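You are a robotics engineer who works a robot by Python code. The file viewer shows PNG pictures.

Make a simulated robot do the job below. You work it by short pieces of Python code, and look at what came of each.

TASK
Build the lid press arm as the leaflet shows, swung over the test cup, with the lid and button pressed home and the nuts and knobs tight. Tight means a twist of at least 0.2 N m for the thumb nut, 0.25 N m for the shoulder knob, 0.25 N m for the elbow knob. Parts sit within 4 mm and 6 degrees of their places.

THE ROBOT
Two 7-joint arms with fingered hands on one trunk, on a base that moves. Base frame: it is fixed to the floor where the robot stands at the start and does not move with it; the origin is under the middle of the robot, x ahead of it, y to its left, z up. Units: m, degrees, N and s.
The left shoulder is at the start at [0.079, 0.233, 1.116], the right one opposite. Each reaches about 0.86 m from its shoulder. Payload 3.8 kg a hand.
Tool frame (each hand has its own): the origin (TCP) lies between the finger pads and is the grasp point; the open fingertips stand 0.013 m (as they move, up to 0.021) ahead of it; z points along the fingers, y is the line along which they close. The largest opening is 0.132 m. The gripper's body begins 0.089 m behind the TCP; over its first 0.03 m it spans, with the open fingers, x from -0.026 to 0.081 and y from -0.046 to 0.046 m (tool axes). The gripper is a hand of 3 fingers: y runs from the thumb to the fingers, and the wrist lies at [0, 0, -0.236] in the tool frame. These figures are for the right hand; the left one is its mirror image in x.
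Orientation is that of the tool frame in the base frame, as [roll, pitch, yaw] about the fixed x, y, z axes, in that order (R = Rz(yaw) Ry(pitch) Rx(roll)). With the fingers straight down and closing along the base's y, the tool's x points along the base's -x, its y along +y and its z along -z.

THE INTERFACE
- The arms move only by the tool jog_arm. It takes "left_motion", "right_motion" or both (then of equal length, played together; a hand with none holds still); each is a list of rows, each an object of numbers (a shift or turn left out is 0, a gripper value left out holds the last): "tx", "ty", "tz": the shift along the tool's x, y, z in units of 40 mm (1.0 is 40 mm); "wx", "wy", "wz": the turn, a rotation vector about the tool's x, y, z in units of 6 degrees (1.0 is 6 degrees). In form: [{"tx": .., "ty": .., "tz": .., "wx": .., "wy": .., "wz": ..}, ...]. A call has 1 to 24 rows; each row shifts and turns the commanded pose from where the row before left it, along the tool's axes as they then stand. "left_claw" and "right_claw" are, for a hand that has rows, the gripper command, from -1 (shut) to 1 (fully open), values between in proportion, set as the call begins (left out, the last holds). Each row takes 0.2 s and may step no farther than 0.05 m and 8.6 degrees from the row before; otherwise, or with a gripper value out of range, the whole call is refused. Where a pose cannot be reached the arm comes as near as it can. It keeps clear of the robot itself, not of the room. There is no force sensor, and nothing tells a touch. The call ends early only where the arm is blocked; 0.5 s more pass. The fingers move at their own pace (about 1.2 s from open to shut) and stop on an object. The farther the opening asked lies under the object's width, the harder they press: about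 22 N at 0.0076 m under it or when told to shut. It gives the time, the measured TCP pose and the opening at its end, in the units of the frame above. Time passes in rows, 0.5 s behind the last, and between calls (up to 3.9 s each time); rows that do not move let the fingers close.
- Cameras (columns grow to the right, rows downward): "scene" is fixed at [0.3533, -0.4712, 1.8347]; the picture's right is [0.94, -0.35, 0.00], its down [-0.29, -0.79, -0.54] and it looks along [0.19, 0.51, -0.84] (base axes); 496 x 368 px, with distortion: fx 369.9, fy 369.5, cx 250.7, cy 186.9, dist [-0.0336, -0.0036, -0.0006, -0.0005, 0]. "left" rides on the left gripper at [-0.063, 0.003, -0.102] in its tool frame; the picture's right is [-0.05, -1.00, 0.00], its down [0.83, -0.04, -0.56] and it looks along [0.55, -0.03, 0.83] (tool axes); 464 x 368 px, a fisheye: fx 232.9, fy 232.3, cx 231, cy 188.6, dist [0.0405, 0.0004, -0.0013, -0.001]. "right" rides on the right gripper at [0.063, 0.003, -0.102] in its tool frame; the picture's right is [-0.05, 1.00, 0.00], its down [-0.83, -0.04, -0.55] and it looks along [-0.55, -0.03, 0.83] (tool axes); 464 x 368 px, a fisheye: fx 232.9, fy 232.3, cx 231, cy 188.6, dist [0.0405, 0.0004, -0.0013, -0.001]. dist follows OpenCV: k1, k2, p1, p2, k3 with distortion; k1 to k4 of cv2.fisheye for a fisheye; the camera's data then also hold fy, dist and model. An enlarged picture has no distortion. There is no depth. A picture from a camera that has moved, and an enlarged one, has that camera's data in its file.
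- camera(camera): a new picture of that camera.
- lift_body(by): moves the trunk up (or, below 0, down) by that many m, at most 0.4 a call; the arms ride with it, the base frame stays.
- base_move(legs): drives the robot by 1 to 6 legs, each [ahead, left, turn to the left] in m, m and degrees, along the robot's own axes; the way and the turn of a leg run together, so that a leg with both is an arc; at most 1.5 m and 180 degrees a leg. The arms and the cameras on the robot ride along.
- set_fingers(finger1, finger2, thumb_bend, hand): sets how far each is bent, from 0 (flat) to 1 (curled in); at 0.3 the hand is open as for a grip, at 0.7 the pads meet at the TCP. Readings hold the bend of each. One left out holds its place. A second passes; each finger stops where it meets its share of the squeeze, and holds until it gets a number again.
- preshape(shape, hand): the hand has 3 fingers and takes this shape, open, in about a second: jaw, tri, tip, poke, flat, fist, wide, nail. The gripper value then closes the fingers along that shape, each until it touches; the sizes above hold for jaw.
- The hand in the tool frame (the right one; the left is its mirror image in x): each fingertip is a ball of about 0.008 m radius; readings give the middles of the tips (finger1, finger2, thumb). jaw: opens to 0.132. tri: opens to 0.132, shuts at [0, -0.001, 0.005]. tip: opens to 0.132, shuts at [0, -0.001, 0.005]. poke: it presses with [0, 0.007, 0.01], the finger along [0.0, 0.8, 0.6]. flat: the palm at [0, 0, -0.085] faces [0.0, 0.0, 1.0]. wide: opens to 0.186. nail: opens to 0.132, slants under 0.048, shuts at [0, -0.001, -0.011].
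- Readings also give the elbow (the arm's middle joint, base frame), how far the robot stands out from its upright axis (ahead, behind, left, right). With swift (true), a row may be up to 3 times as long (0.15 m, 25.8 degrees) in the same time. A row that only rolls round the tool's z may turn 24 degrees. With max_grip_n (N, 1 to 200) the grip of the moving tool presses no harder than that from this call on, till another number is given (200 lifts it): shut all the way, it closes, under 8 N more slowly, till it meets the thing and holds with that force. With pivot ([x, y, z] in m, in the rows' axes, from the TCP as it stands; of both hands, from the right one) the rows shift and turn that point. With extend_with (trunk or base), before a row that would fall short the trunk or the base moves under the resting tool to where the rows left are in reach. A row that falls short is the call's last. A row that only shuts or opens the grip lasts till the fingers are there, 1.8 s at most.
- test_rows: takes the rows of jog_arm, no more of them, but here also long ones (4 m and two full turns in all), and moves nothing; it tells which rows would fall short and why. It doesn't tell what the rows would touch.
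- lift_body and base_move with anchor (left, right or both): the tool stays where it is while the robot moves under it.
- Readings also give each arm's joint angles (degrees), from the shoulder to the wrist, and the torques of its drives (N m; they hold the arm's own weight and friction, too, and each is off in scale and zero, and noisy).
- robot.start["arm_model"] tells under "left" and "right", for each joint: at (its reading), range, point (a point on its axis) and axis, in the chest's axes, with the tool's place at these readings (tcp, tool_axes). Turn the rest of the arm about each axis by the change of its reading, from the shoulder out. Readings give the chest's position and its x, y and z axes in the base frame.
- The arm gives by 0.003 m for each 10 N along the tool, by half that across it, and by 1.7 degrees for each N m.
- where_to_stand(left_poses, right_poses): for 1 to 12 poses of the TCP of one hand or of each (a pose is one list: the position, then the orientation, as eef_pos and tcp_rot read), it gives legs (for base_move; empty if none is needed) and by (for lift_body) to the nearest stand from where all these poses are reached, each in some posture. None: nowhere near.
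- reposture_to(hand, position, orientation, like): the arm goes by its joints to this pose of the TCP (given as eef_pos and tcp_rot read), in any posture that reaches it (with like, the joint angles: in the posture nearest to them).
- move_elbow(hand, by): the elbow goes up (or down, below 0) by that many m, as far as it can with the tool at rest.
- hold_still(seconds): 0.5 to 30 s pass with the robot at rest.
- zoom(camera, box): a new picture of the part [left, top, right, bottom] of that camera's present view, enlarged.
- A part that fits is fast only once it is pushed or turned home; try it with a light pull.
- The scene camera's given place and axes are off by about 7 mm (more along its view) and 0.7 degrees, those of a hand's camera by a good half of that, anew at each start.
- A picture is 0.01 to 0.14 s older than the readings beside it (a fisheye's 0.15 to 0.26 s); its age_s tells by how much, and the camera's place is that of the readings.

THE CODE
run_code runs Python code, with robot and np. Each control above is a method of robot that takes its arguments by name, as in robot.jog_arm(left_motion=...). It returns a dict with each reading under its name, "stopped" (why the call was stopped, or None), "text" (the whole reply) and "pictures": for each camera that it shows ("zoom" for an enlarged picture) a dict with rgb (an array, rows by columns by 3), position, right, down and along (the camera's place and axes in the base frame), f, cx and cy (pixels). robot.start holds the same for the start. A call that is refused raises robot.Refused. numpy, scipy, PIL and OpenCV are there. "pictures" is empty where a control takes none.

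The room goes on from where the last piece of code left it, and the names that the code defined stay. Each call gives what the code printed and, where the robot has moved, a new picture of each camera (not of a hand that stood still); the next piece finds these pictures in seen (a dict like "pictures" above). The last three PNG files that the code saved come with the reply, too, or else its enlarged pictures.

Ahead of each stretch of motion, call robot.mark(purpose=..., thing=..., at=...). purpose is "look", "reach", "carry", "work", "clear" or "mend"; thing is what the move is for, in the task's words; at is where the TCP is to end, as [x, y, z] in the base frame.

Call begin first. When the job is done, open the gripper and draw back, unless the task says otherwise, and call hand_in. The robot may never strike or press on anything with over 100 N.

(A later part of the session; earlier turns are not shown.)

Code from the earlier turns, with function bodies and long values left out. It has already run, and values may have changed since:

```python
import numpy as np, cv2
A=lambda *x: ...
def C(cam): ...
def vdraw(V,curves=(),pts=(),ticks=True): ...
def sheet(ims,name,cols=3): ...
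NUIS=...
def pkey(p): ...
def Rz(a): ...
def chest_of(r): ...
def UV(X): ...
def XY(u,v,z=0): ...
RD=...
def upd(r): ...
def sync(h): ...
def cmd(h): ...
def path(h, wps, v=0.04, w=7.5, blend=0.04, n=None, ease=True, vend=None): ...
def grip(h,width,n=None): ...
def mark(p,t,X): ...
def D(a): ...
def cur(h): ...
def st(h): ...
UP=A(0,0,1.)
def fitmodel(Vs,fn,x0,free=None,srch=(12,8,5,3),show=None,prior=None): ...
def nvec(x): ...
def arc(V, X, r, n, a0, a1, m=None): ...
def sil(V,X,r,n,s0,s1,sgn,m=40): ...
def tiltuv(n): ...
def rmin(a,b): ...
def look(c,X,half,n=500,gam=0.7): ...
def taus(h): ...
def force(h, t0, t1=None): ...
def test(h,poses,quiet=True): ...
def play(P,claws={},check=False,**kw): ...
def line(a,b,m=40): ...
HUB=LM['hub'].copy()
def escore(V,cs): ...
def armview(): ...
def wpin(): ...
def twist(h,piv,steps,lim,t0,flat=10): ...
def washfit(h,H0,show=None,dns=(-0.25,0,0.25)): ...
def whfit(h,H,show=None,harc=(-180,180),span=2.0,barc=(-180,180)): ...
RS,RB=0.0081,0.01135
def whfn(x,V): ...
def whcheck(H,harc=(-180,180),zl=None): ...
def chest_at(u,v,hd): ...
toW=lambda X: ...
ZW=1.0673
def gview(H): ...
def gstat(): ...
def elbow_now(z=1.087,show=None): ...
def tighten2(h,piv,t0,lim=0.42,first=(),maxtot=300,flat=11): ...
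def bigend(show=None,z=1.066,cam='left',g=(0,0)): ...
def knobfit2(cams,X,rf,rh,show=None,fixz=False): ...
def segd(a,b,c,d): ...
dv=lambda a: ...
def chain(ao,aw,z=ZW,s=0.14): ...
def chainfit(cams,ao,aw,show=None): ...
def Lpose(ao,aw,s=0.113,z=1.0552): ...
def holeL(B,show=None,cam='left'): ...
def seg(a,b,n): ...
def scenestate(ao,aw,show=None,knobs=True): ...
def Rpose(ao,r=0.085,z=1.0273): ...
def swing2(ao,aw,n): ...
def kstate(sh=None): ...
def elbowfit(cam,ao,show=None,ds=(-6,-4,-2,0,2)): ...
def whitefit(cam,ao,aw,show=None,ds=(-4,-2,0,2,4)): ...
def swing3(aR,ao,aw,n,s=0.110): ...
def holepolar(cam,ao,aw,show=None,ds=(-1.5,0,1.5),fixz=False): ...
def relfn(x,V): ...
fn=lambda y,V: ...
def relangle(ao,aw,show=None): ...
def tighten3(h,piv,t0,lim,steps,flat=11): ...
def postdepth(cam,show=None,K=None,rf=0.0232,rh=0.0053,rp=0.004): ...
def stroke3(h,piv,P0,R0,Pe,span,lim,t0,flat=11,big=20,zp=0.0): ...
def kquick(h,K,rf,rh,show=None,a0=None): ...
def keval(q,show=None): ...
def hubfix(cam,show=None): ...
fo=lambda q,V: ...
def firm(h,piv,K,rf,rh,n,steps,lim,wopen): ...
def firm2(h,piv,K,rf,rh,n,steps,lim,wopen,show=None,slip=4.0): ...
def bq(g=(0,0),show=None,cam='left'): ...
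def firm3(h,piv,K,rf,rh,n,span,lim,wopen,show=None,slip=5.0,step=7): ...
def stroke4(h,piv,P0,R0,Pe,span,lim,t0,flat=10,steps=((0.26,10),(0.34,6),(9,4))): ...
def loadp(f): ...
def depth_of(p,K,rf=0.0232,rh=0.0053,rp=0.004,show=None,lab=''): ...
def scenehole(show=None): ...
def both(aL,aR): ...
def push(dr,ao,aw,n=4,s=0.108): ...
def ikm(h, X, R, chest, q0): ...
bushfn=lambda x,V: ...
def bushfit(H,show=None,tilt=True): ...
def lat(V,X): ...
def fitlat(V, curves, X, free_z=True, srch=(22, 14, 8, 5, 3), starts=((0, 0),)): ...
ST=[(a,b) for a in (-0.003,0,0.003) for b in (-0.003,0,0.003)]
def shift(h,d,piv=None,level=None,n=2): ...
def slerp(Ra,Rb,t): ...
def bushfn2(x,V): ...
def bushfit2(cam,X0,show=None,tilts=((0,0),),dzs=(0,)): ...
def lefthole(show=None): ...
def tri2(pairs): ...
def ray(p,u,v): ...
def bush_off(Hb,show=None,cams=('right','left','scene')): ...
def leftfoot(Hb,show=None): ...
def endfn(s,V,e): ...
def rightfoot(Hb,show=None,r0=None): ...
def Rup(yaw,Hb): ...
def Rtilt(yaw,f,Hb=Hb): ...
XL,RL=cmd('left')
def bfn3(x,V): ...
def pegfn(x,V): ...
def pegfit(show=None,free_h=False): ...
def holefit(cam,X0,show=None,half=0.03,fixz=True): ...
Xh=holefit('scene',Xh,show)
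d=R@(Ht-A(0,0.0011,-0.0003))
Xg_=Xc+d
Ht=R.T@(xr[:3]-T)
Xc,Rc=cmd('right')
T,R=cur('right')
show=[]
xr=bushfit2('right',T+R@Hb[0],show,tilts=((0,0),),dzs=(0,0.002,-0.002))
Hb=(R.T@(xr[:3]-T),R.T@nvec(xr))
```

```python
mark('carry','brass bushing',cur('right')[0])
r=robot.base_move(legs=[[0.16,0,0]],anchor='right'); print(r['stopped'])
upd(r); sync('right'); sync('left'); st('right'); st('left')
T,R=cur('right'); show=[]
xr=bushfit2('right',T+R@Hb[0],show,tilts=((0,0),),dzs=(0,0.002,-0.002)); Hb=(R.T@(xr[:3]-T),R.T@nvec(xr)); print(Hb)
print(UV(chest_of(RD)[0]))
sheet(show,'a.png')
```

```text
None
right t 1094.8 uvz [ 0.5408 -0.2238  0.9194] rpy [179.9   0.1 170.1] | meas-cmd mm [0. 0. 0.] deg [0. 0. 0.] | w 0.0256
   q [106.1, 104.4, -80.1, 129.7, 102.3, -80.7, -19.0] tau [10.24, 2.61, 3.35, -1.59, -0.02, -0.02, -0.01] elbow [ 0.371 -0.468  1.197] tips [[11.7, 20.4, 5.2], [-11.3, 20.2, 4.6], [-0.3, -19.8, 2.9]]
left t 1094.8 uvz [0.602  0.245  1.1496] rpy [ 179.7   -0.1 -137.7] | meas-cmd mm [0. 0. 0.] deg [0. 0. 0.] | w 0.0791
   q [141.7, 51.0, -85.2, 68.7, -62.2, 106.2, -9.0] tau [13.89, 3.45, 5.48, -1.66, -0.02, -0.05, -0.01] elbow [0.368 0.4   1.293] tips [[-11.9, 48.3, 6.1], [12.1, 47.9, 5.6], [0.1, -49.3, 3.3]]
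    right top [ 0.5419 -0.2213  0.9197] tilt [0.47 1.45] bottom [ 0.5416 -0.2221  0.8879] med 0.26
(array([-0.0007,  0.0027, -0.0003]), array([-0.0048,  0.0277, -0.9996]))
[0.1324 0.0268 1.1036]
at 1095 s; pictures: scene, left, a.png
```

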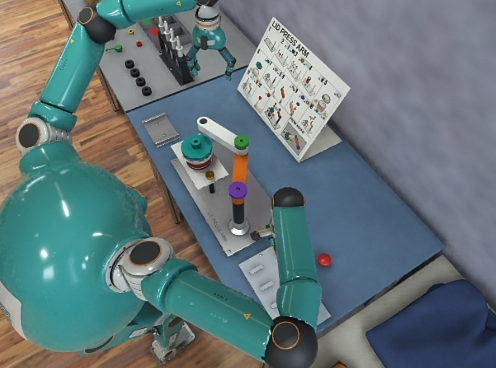

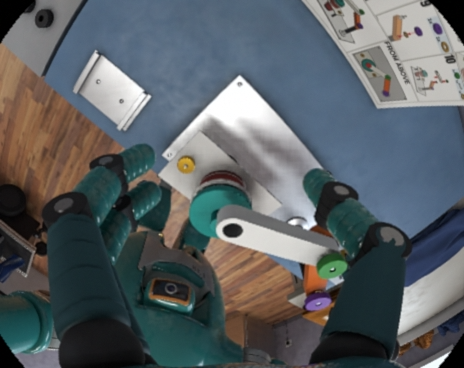

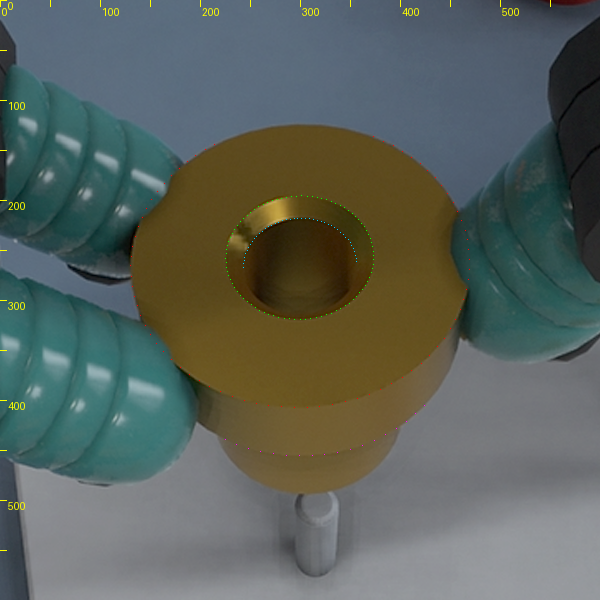

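```python
XOBS,ROBS=XL+XY(0.015,-0.004,0.002),RL.copy()
foot=Hb[0]-Hb[1]*0.0318
R0=D(111); Rn=rmin(R0@Hb[1],UP)@R0; Xe=A(*Xh[:2],ZW+0.010)-Rn@foot; print(UV(Xe))
Xc,Rc=cmd('right')
W=[(XY(0.545,-0.215,1.06),D(165)),(XY(0.54,-0.15,1.135),D(155)),(XY(0.528,0.10,1.137),slerp(D(155),Rn,0.85)),(Xe+UP*0.012,Rn),(Xe,Rn)]
P=path('right',W,v=0.04,w=6,blend=0.03); PL=path('left',[(XOBS,ROBS)],n=len(P)); print(len(P),test('right',P),test('left',PL))
mark('carry','brass bushing',Xe)
play({'right':P,'left':PL}); st('right'); st('left')
show=[]
NUIS.pop(pkey(C('right')),None)
T,R=cur('right')
xr=bushfit2('right',T+R@Hb[0],show,tilts=((0,0),),dzs=(0,0.002,-0.002)); Hb=(R.T@(xr[:3]-T),R.T@nvec(xr)); print(Hb)
for c in ('right','left','scene'): show.append(vdraw(look(c,Xh+UP*0.008,0.035,n=600),[]))
sheet(show[1:],'a.png')
```

```text
[0.5209 0.1633 1.1087]
17 True True
right t 1098.8 uvz [0.5196 0.1635 1.1089] rpy [178.3   0.2 111.2] | meas-cmd mm [-1.4  0.2  0.2] deg [ 0.08 -0.13  0.21] | w 0.0251
   q [142.7, 36.7, -79.5, 82.5, 119.2, -96.6, 69.7] tau [20.23, 4.0, 3.49, -3.12, -0.09, 0.09, -0.05] elbow [ 0.495 -0.133  1.291] tips [[11.9, 20.5, 3.6], [-11.3, 20.2, 4.6], [1.0, -20.4, 4.0]]
left t 1098.8 uvz [0.584  0.2208 1.0779] rpy [-179.9  -24.7 -137.9] | meas-cmd mm [-1.2  0.2  0.9] deg [ 0.13 -0.25  0.08] | w 0.0791
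   q [128.4, 49.2, -81.9, 63.2, -48.0, 106.4, -11.3] tau [14.91, 5.23, 6.15, -1.11, 0.31, -0.02, -0.01] elbow [0.393 0.412 1.227] tips [[-11.9, 48.3, 6.1], [12.1, 47.9, 5.6], [0.1, -49.3, 3.3]]
    right top [0.5219 0.1635 1.1092] tilt [-1.66 -0.46] bottom [0.5228 0.1638 1.0774] med 0.26
(array([-0.0008,  0.0022, -0.0002]), array([-0.0013,  0.0003, -1.    ]))
at 1099 s; pictures: scene, right, left, a.png
```

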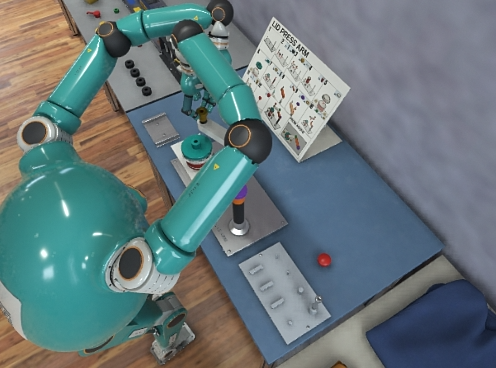

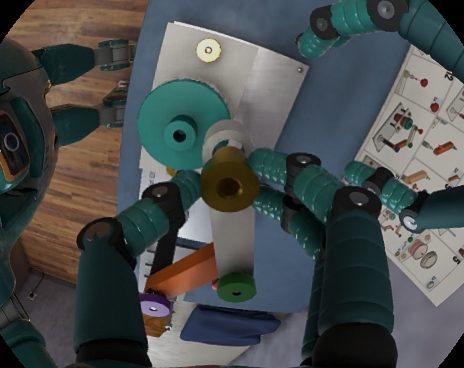

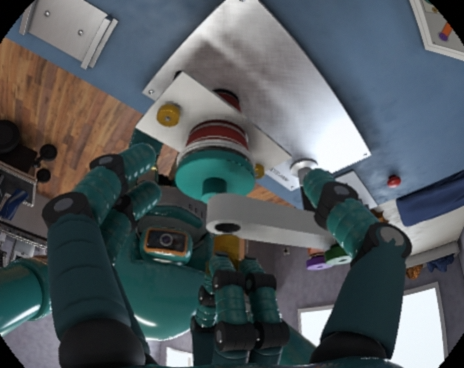

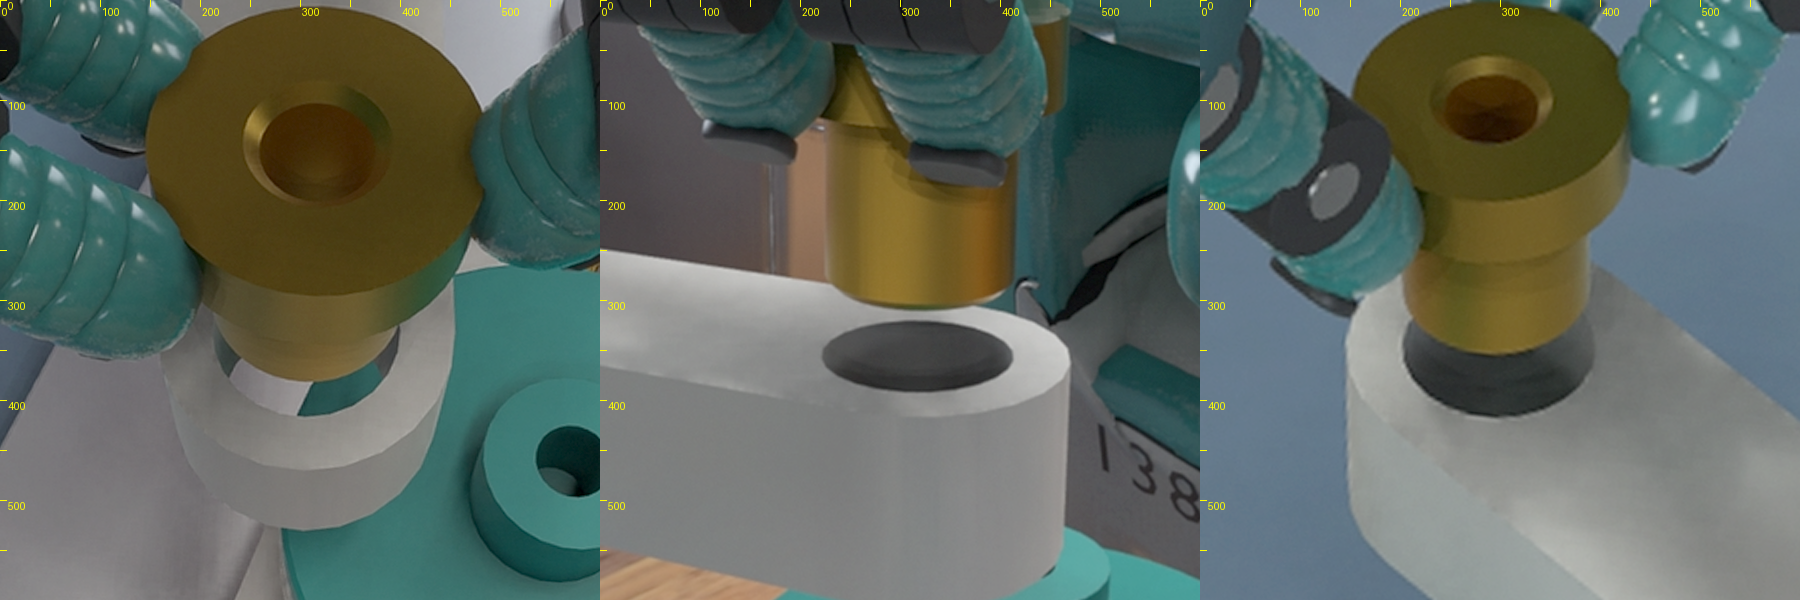

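```python
BH=A(*Xh[:2],ZW); AW=110.6
def boff(Hb,show=None,cams=('right','left','scene'),lo=0.002,hi=0.011):
    T,R=cur('right'); Xt=T+R@Hb[0]; n=R@Hb[1]; Bt=Xt-n*0.0318; Aa=[];b=[]
    for c in cams:
        V=look(c,BH+UP*0.005,0.03,n=600); e=lat(V,BH)
        if c=='right':
            fn=lambda s,V:[arc(V,BH+e*s[0]+dv(AW)*s[1],RB,UP,-45,45),arc(V,BH+e*s[0]+dv(AW)*s[1],0.018,UP,-70,70),arc(V,BH+e*s[0]+dv(AW)*s[1]-UP*0.024,0.018,UP,-75,75)]
            s1,m1=max([fitmodel([V],fn,[a,b_],srch=(14,8,5,3)) for a in (-0.002,0,0.002) for b_ in (-0.002,0,0.002)],key=lambda r:escore(V,fn(r[0],V))); c1=fn(s1,V)
            x,m2=max([fitmodel([V],bushfn2,[*(Xt+UP*dz),n[0]/n[2],n[1]/n[2]],srch=(22,14,8,5,3)) for dz in (0,0.002,-0.002)],key=lambda r:escore(V,bushfn2(r[0],V))); c2=bushfn2(x,V)
            B2=x[:3]-nvec(x)*0.0318; dd=B2-(BH+e*s1[0]+dv(AW)*s1[1]); off=dd@e; gap=dd[2]; Hn=(R.T@(x[:3]-T),R.T@nvec(x))
            print('    right: tilt',tiltuv(nvec(x)),'top in tool',(Hn[0]*1000).round(1),'along by depth %.2f'%(dd@dv(AW)*1000))
        else:
            cv1=(lambda X,V:[arc(V,X,RB,UP,-90,90),sil(V,X,0.018,UP,0.002,0.02,1),arc(V,X,0.018,UP,0,85)]) if c=='left' else (lambda X,V:[arc(V,X,RB,UP,-90,90),sil(V,X,0.018,UP,0.002,0.02,-1)])
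            s1,m1,c1,e=fitlat(V,cv1,BH,starts=ST)
            cv=lambda X,V:[sil(V,X+n*hi,0.011,n,0,hi-lo,1),sil(V,X+n*hi,0.011,n,0,hi-lo,-1),arc(V,X+n*0.0003,0.0105,n,-65,65)]
            s2,m2,c2,e2=fitlat(V,cv,Bt+e*s1[0]+UP*s1[1],starts=[(a,0) for a in (-0.002,0,0.002)],srch=(12,8,5,3))
            off=(Bt+e2*s2[0]-BH)@e; gap=Bt[2]+s2[1]-BH[2]
        Aa.append(e[:2]); b.append(off)
        print('   ',c,'lateral %.2f mm, gap %.1f, med %.2f %.2f'%(off*1000,gap*1000,m1,m2))
        if show is not None: show.append(vdraw(V,c1+c2))
    xy=np.linalg.lstsq(A(Aa),A(b),rcond=None)[0]; o=A(*xy,0); print('   foot - hole: along %.2f across %.2f, resid'%(o@dv(AW)*1000,o@dv(AW+90)*1000),((A(Aa)@xy-b)*1000).round(2)); return o,Hn
show=[]; o,Hn=boff(Hb,show); sheet(show,'a.png')
```

```text
right: tilt [-1.71 -0.35] top in tool [-0.8  2.2 -0.1] along by depth 0.28
    right lateral -0.05 mm, gap 10.0, med 0.27 0.26
    left lateral 0.21 mm, gap 8.6, med 0.25 0.43
    scene lateral -0.64 mm, gap 9.8, med 0.26 0.63
   foot - hole: along 0.42 across 0.09, resid [0.13 0.21 0.29]
at 1099 s; pictures: a.png
```

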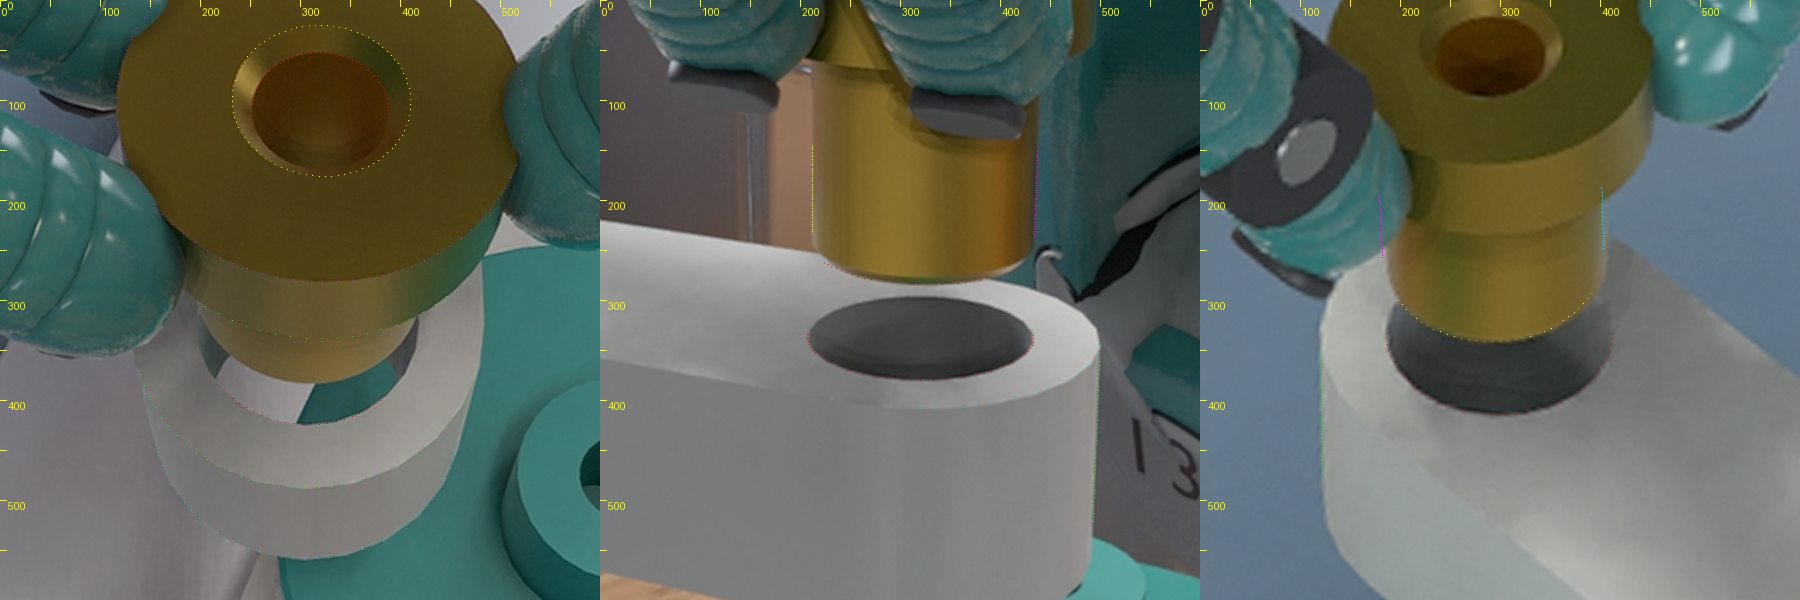

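```python
Hb=Hn; foot=Hb[0]-Hb[1]*0.0318; T,R=cur('right')
mark('carry','brass bushing',T-UP*0.0063)
shift('right',-o*0.8-UP*0.0063,piv=foot,level=R@Hb[1],n=3); st('right'); t0=taus('right')
show=[]; o,Hn=boff(Hb,show); sheet(show,'a.png')
```

```text
right t 1099.7 uvz [0.5231 0.1638 1.1024] rpy [179.9  -0.1 110.8] | meas-cmd mm [ 1.1  0.6 -0.1] deg [ 0.13 -0.16 -0.16] | w 0.0251
   q [141.6, 36.4, -79.5, 81.2, 119.8, -96.9, 69.2] tau [20.02, 2.85, 3.26, -3.46, -0.15, 0.01, -0.06] elbow [ 0.499 -0.132  1.288] tips [[11.9, 20.5, 3.6], [-11.3, 20.2, 4.6], [1.0, -20.4, 4.0]]
    right: tilt [ 0.07 -0.09] top in tool [-0.8  2.2 -0.2] along by depth -1.09
    right lateral -0.97 mm, gap 3.5, med 0.49 0.30
    left lateral -1.17 mm, gap 4.1, med 0.25 0.39
    scene lateral 1.18 mm, gap 2.3, med 0.29 0.31
   foot - hole: along -0.85 across -0.88, resid [0.02 0.03 0.05]
at 1100 s; pictures: scene, right, a.png
```

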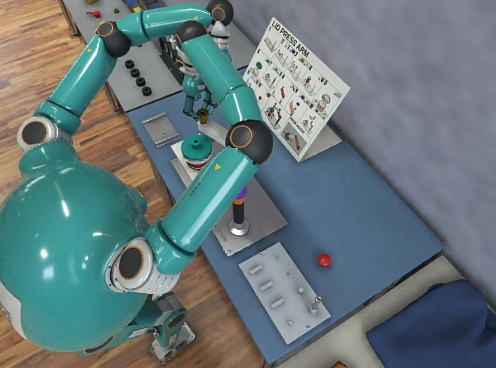

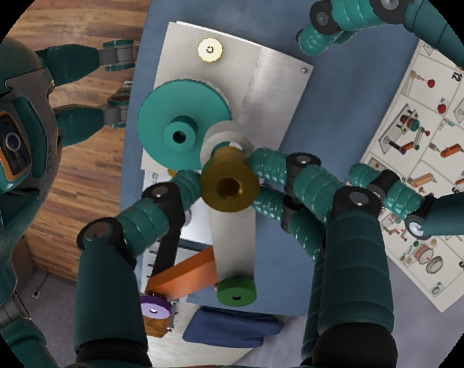

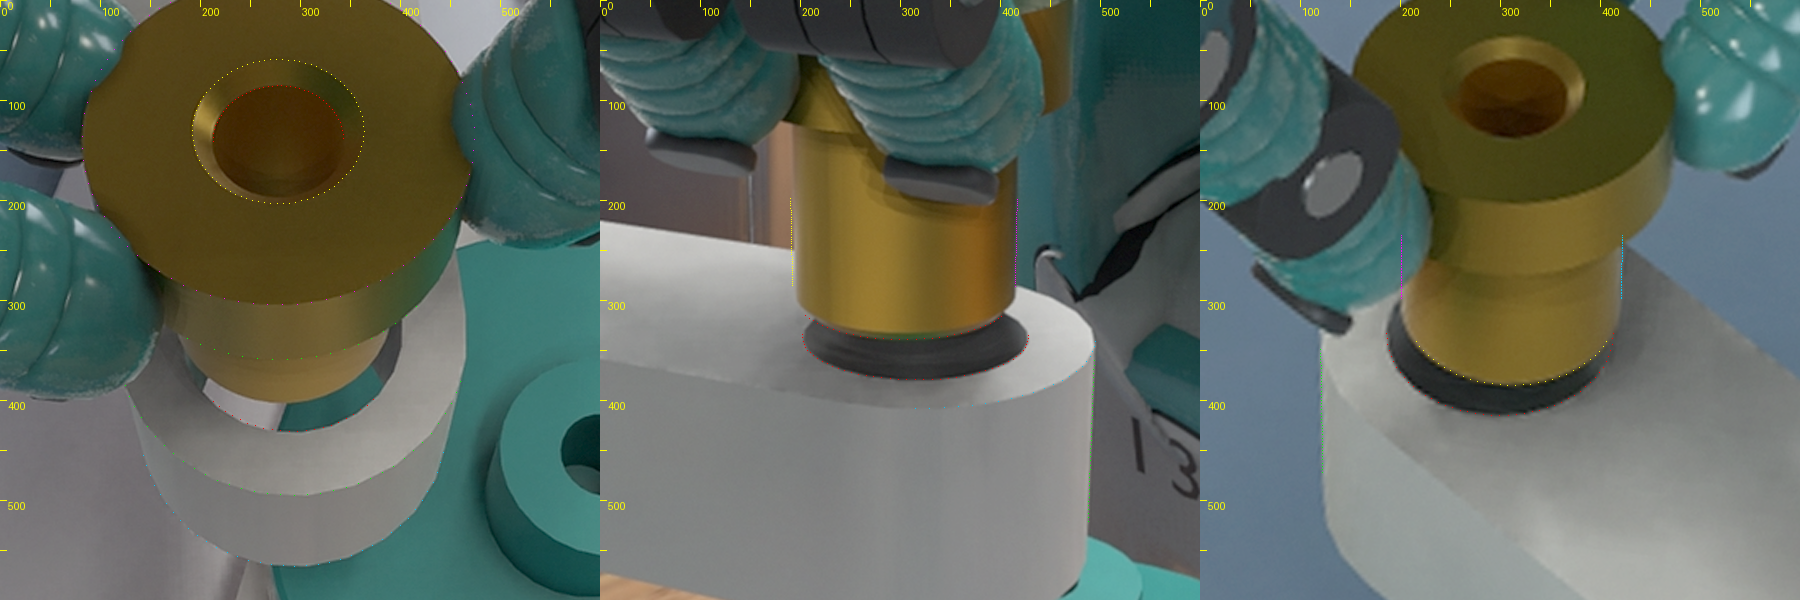

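```python
Hb=Hn
shift('right',-o*0.85-UP*0.002,n=2); st('right'); t0=taus('right')
show=[]; o,Hn=boff(Hb,show); sheet(show,'a.png')
```

```text
right t 1100.4 uvz [0.5201 0.1623 1.1005] rpy [180.   -0.1 110.9] | meas-cmd mm [-1.  -1.4 -0. ] deg [ 0.13 -0.13 -0.13] | w 0.0251
   q [141.6, 36.4, -79.5, 81.6, 119.7, -96.7, 69.4] tau [20.11, 3.07, 3.26, -3.71, -0.07, 0.05, -0.07] elbow [ 0.499 -0.132  1.288] tips [[11.9, 20.5, 3.6], [-11.3, 20.2, 4.6], [1.0, -20.4, 4.0]]
    right: tilt [ 0.07 -0.21] top in tool [-0.8  2.2 -0.2] along by depth -0.58
    right lateral 0.67 mm, gap 1.6, med 0.46 0.29
    left lateral 0.21 mm, gap 1.9, med 0.24 0.47
    scene lateral -0.27 mm, gap 0.5, med 0.28 0.52
   foot - hole: along -0.12 across 0.62, resid [-0.05 -0.08 -0.11]
at 1100 s; pictures: scene, a.png
```

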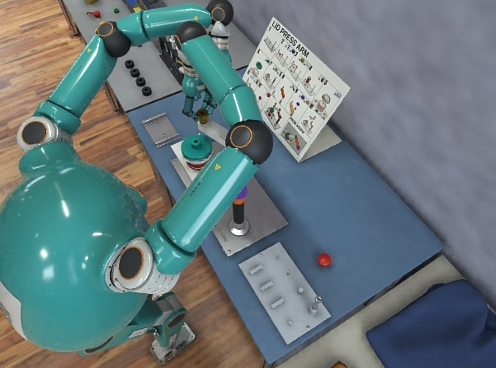

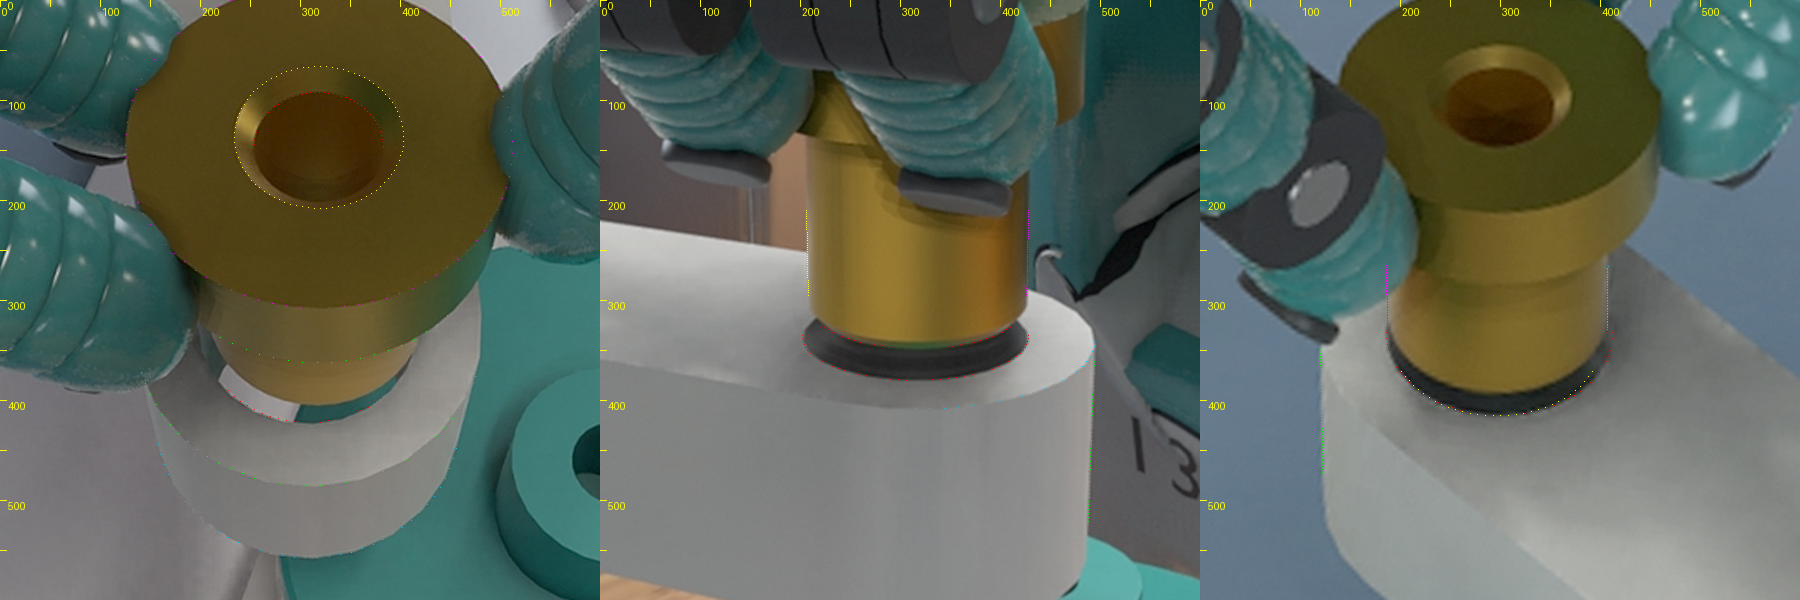

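```python
Hb=Hn; X,Rc=cmd('right'); dA,eA=dv(AW),dv(AW+90)
c0=X-o*0.6
rows=[]
for i,(dz,r_) in enumerate([(0.0012,0),(0.0022,0.0003),(0.0029,0.0004),(0.0035,0.0004),(0.004,0.0004),(0.0045,0.0003),(0.005,0)]):
    a=np.radians(180+90*i); rows.append((c0+(eA*np.cos(a)+dA*np.sin(a))*r_-UP*dz,Rc))
mark('carry','brass bushing',rows[-1][0])
play({'right':rows}); st('right'); print(force('right',t0))
show=[]; o,Hn=boff(Hb,show,lo=0.005,hi=0.013); sheet(show,'a.png')
```

```text
right t 1102.3 uvz [0.5216 0.1632 1.0966] rpy [179.9  -0.1 110.8] | meas-cmd mm [ 0.2 -0.6  1.1] deg [ 0.15 -0.17 -0.18] | w 0.0251
   q [141.1, 36.4, -79.6, 82.1, 119.3, -96.3, 69.7] tau [20.01, 3.45, 3.34, -3.38, -0.13, 0.08, -0.03] elbow [ 0.498 -0.132  1.284] tips [[11.9, 20.5, 3.6], [-11.3, 20.2, 4.6], [1.0, -20.4, 4.0]]
(array([-0.1, -0.1,  0.1]), 0.03)
    right: tilt [-0.  -0.1] top in tool [-0.8  2.2 -0.1] along by depth 0.06
    right lateral -0.38 mm, gap -2.4, med 0.48 0.41
    left lateral -0.12 mm, gap -0.8, med 0.25 0.58
    scene lateral 0.25 mm, gap -1.0, med 0.38 0.70
   foot - hole: along 0.04 across -0.38, resid [0.   0.01 0.01]
at 1102 s; pictures: scene, right, a.png
```

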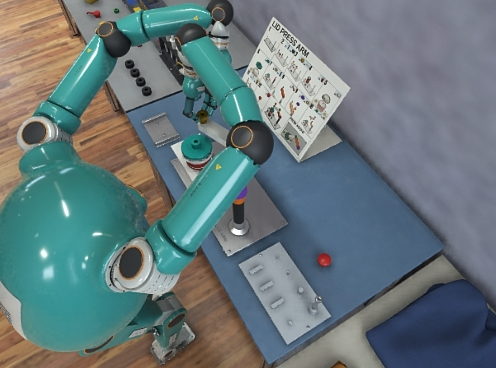

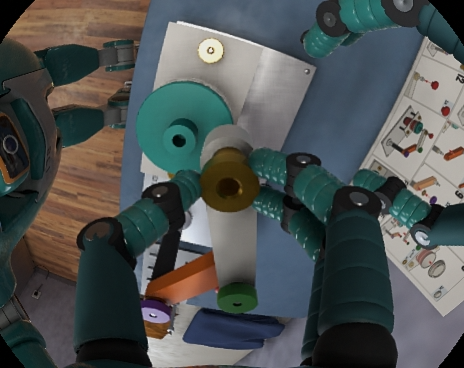

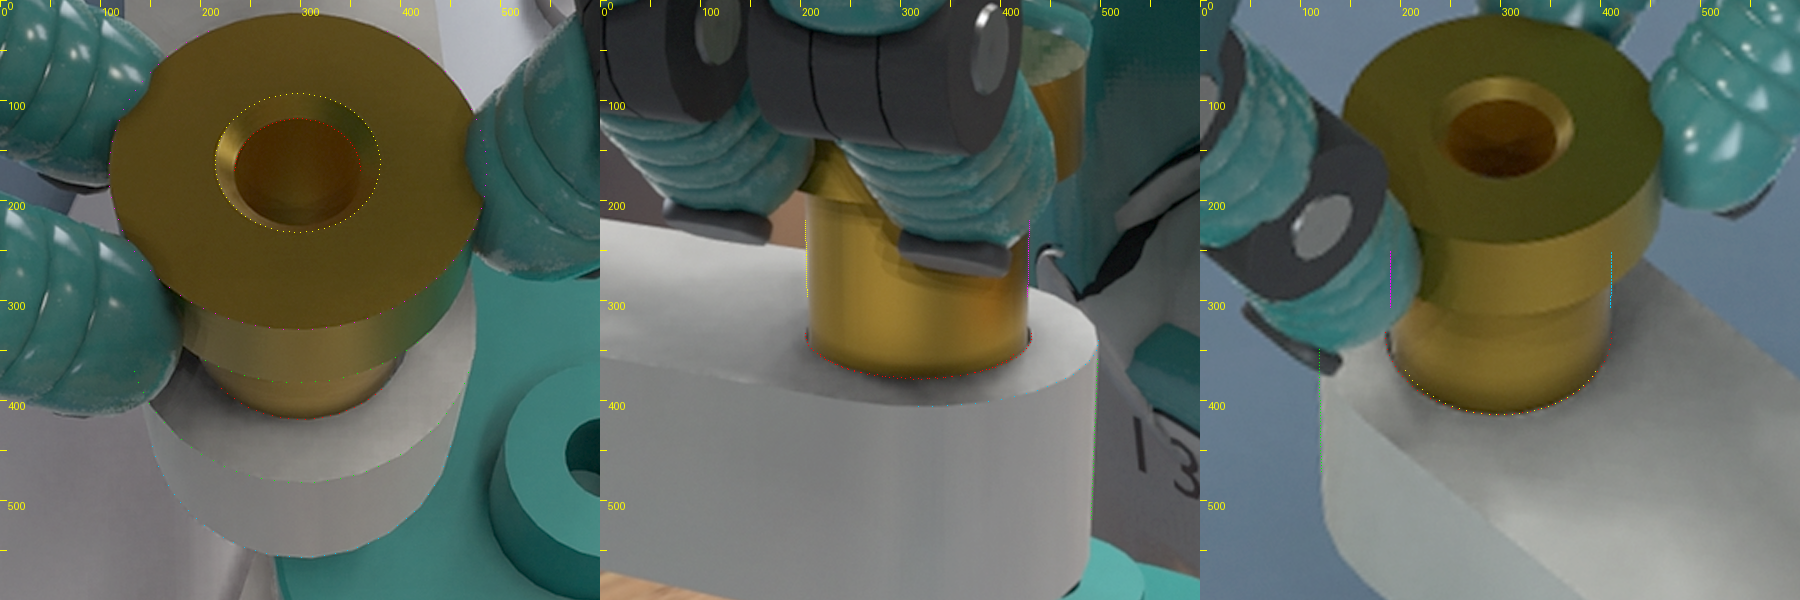

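```python
X,Rc=cmd('right')
mark('carry','brass bushing',X-UP*0.0098)
play({'right':[(X+eA*0.0002-UP*dz,Rc) for dz in (0.002,0.0045,0.007,0.009,0.0098)]}); st('right'); print(force('right',t0))
T,R=cur('right'); show=[]
xr=bushfit2('right',T+R@Hb[0],show,tilts=((0,0),),dzs=(0,0.002,-0.002)); Hb=(R.T@(xr[:3]-T),R.T@nvec(xr)); print(Hb)
for c in ('left','scene'): show.append(vdraw(look(c,BH+UP*0.005,0.035,n=600),[]))
sheet(show,'a.png')
```

```text
right t 1103.4 uvz [0.5222 0.1642 1.087 ] rpy [180.   -0.1 110.7] | meas-cmd mm [1.  0.4 1.3] deg [ 0.15 -0.13 -0.31] | w 0.0251
   q [140.2, 36.4, -79.8, 83.3, 118.7, -95.3, 70.2] tau [20.74, 3.68, 3.55, -2.96, -0.09, 0.1, -0.02] elbow [ 0.502 -0.134  1.281] tips [[11.9, 20.5, 3.6], [-11.3, 20.2, 4.6], [1.0, -20.4, 4.0]]
(array([ 0.3, -0.1, -0.6]), 0.04)
    right top [0.5246 0.1642 1.0871] tilt [ 0.12 -0.1 ] bottom [0.5245 0.1642 1.0553] med 0.26
(array([-0.0008,  0.0022, -0.0002]), array([-0.0005,  0.0018, -1.    ]))
at 1104 s; pictures: scene, right, a.png
```

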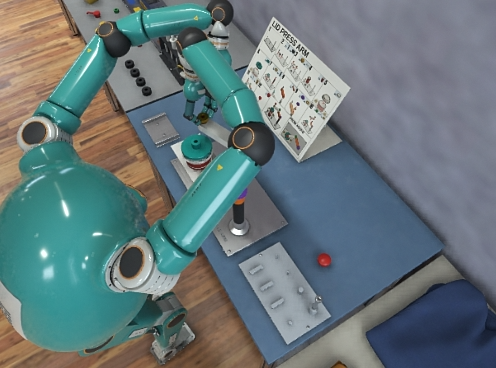

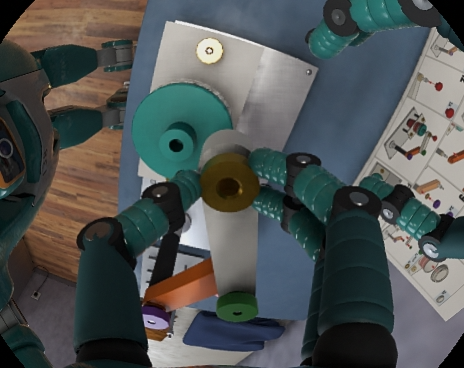

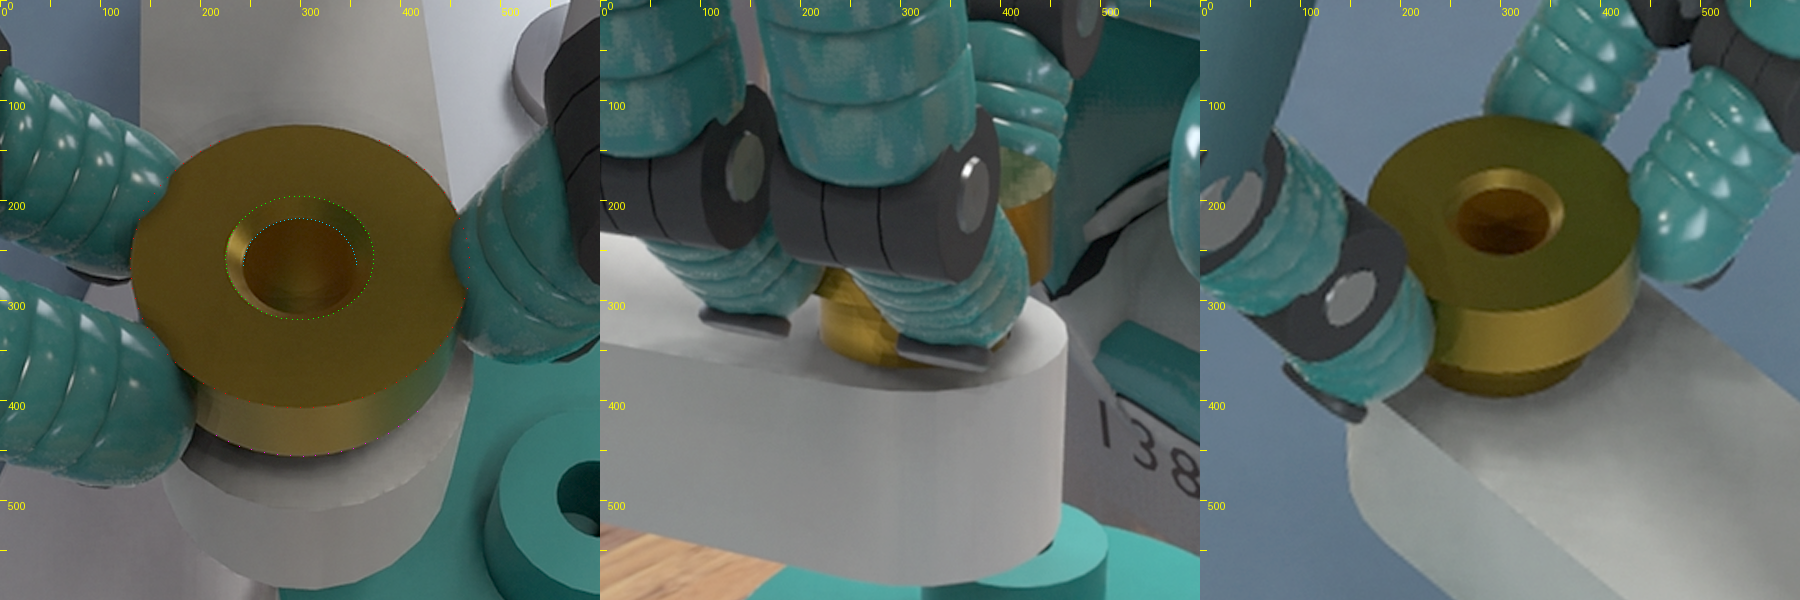

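```python
X0c,R0c=cmd('right'); ao0,aw0=55.67,110.57; ao1,aw1=57.75,126.65
print(UV(chain(ao0,aw0)),UV(BH),UV(chain(ao1,aw1)),UV(HUB))
def spose(f,extra=np.zeros(3),dz=0.0015):
    ao=ao0+(ao1-ao0)*f; aw=aw0+(aw1-aw0)*f
    d=chain(ao,aw)-chain(ao0,aw0); Rn=Rz(aw-aw0)@R0c
    return (X0c+R0c@Hb[0]+d+extra-UP*dz-Rn@Hb[0],Rn)
t0=taus('right')
mark('work','white arm',spose(1)[0])
play({'right':[spose(0.04,dz=0.001),spose(0.09),spose(0.14)]}); st('right'); print(force('right',t0))
def swstate(f,show=None):
    T,R=cur('right')
    xr=bushfit2('right',T+R@Hb[0],show,tilts=((0,0),),dzs=(0,0.002,-0.002)); print('    in tool',(R.T@(xr[:3]-T)*1000).round(1),(R.T@nvec(xr)).round(3))
    aw=aw0+(aw1-aw0)*f; ao=ao0+(ao1-ao0)*f; Xg=chain(ao,aw)+(BH-chain(ao0,aw0))
    V=look('scene',Xg,0.035,n=600)
    fn=lambda x,V:[arc(V,x[:3],0.016,UP,-30,200),arc(V,x[:3],0.007,UP,-180,180)]
    x,m=max([fitmodel([V],fn,[*(Xg+dv(aw+90)*a)[:2],ZW+0.0175],free=[1,1,0],srch=(22,14,8,5,3)) for a in (-0.003,0)],key=lambda r:escore(V,fn(r[0],V)))
    s1,m1,c1,e=fitlat(V,lambda X,V:[sil(V,X,0.018,UP,0.002,0.02,-1),line(X+dv(aw+90)*0.018-dv(aw)*0.012,X+dv(aw+90)*0.018-dv(aw)*0.03)] if False else [sil(V,X,0.018,UP,0.004,0.02,-1)],Xg,free_z=False,starts=[(a,0) for a in (-0.002,0,0.002,0.004)])
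    print('    scene: bushing top - plan',(UV(x[:3]-Xg)*1000).round(1)[:2],'arm end lateral - plan %.1f'%(s1[0]*1000))
    if show is not None: show.append(vdraw(V,fn(x,V)+c1))
show=[]; swstate(0.14,show); show.append(vdraw(look('left',BH-UP*0.01,0.045,n=600),[])); sheet(show,'a.png')
```

```text
[0.5235 0.1637 1.0673] [0.5236 0.1637 1.0673] [0.4849 0.1477 1.0673] [0.4851 0.1477 1.0179]
right t 1104.5 uvz [0.5179 0.1612 1.0842] rpy [179.9   0.2 113. ] | meas-cmd mm [ 2.3 -0.9 -0. ] deg [-0.08 -0.31 -0.3 ] | w 0.0251
   q [139.9, 36.6, -79.3, 84.6, 118.4, -95.3, 69.1] tau [20.63, 2.29, 3.9, -2.01, 1.24, -0.34, -0.02] elbow [ 0.501 -0.132  1.28 ] tips [[12.1, 20.8, 5.6], [-11.8, 21.6, 4.7], [0.2, -18.7, 4.2]]
(array([5.3, 2. , 0.3]), 0.01)
    right top [0.5214 0.1618 1.0845] tilt [-0.91  0.62] bottom [0.5219 0.1615 1.0527] med 0.27
    in tool [-0.8  3.5 -0.3] [ 0.013 -0.008 -1.   ]
    scene: bushing top - plan [3.4 1.1] arm end lateral - plan -3.1
at 1104 s; pictures: scene, right, a.png
```

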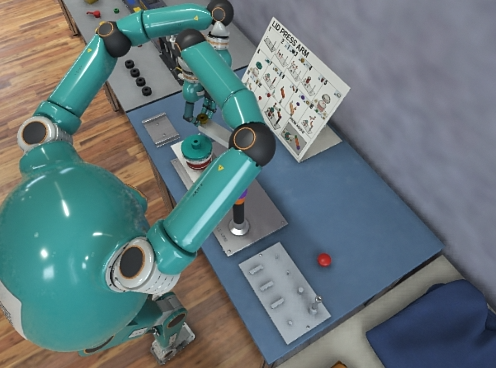

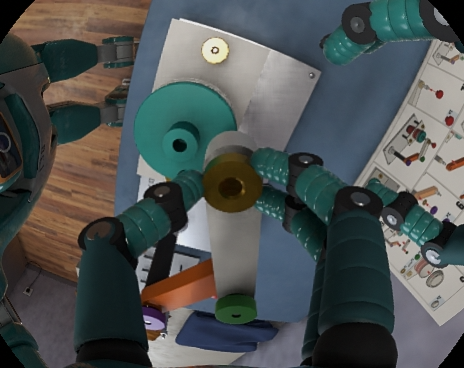

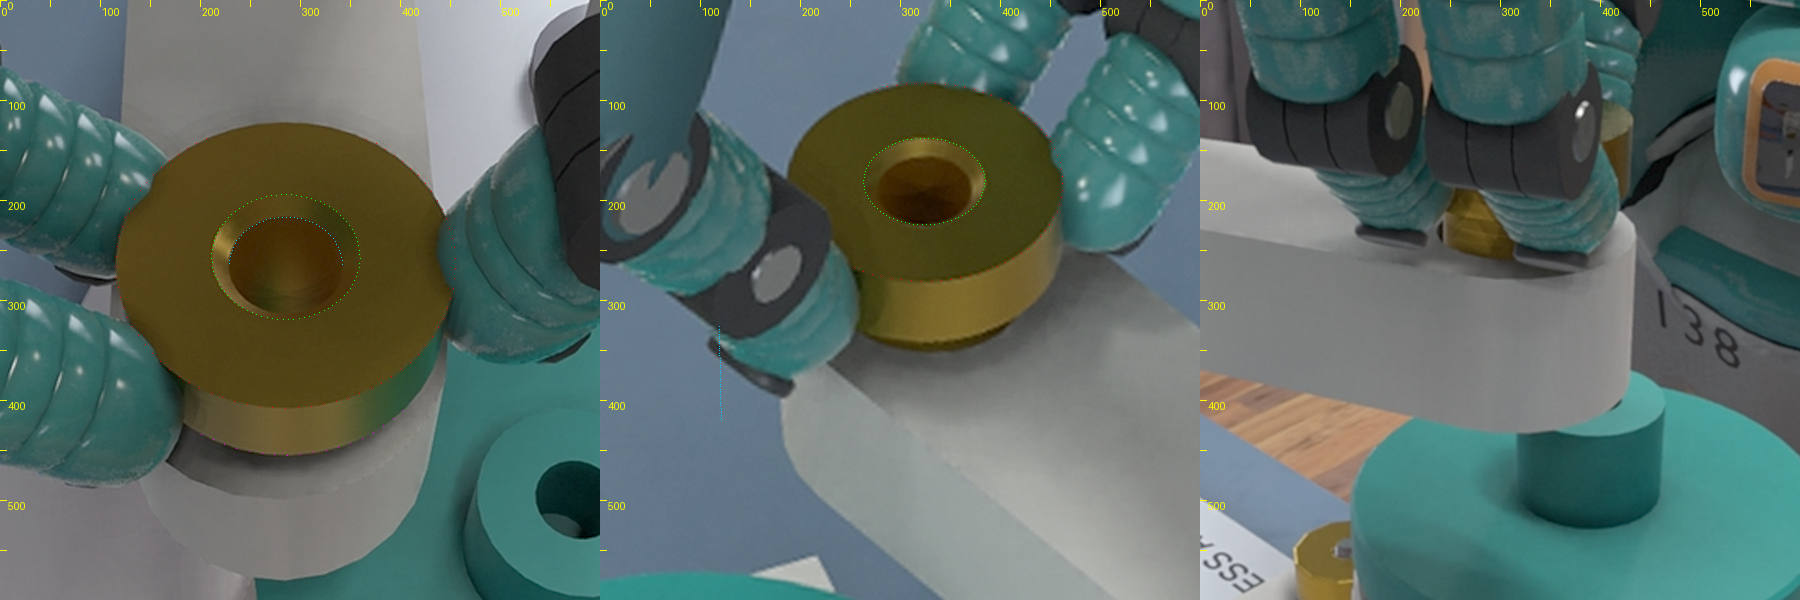

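```python
play({'right':[spose(0.19),spose(0.24)]}); st('right'); print(force('right',t0))
show=[]; swstate(0.24,show); show.append(vdraw(look('left',BH-UP*0.01,0.045,n=600),[])); sheet(show,'a.png')
```

```text
right t 1105.4 uvz [0.515  0.162  1.0845] rpy [179.6  -0.1 114.7] | meas-cmd mm [3.4 1.2 0.3] deg [ 0.28 -0.49 -0.2 ] | w 0.0251
   q [139.8, 37.2, -78.8, 85.9, 118.1, -94.9, 68.3] tau [20.23, 1.94, 4.03, -0.15, 2.04, -0.64, -0.07] elbow [ 0.503 -0.137  1.279] tips [[12.0, 22.6, 4.6], [-11.1, 22.7, 5.4], [0.1, -17.1, 2.8]]
(array([8.8, 3.8, 1.6]), -0.05)
    right top [0.5202 0.1635 1.0848] tilt [-2.15  0.18] bottom [0.5213 0.1634 1.053 ] med 0.27
    in tool [-0.7  5.4 -0.3] [ 0.02  -0.025 -0.999]
    scene: bushing top - plan [6.5 2.3] arm end lateral - plan -0.2
at 1105 s; pictures: scene, a.png
```

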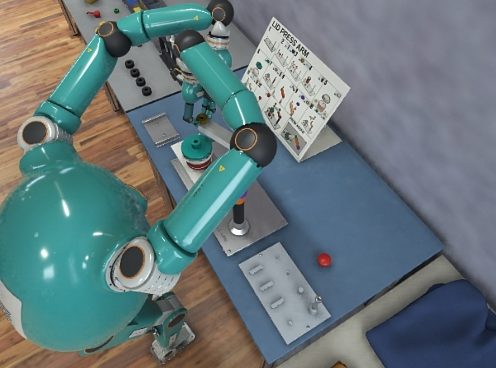

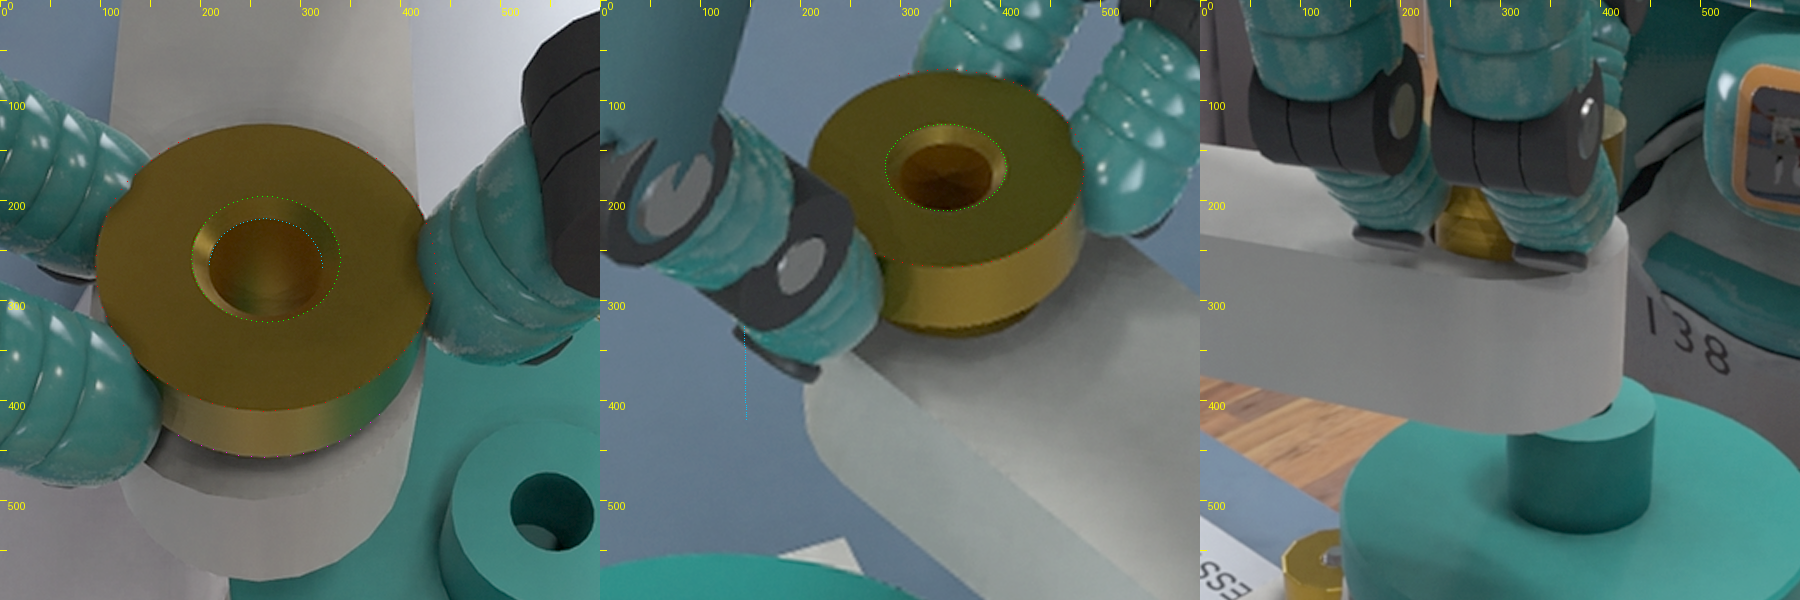

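```python
mark('carry','brass bushing',spose(0.02)[0])
play({'right':[spose(0.17),spose(0.09),spose(0.02)]}); st('right'); print(force('right',t0))
show=[]; swstate(0.02,show); show.append(vdraw(look('left',BH-UP*0.01,0.045,n=600),[])); sheet(show,'a.png')
```

```text
right t 1106.5 uvz [0.5188 0.1636 1.0851] rpy [-179.8   -0.1  111.5] | meas-cmd mm [-1.6  0.1  0.9] deg [0.07 0.12 0.18] | w 0.0251
   q [139.6, 36.5, -79.3, 83.9, 118.4, -95.3, 70.0] tau [20.21, 3.22, 3.59, -3.44, -0.07, -0.02, -0.02] elbow [ 0.502 -0.136  1.276] tips [[11.6, 19.3, 4.8], [-12.3, 19.9, 5.3], [0.2, -19.7, 4.1]]
(array([-0.1,  0.3,  0.1]), 0.01)
    right top [0.5214 0.1639 1.0851] tilt [-0.34  1.17] bottom [0.5216 0.1633 1.0533] med 0.29
    in tool [-0.7  2.6 -0.1] [ 0.023 -0.002 -1.   ]
    scene: bushing top - plan [-1.  -0.9] arm end lateral - plan 1.2
at 1106 s; pictures: scene, right, a.png
```

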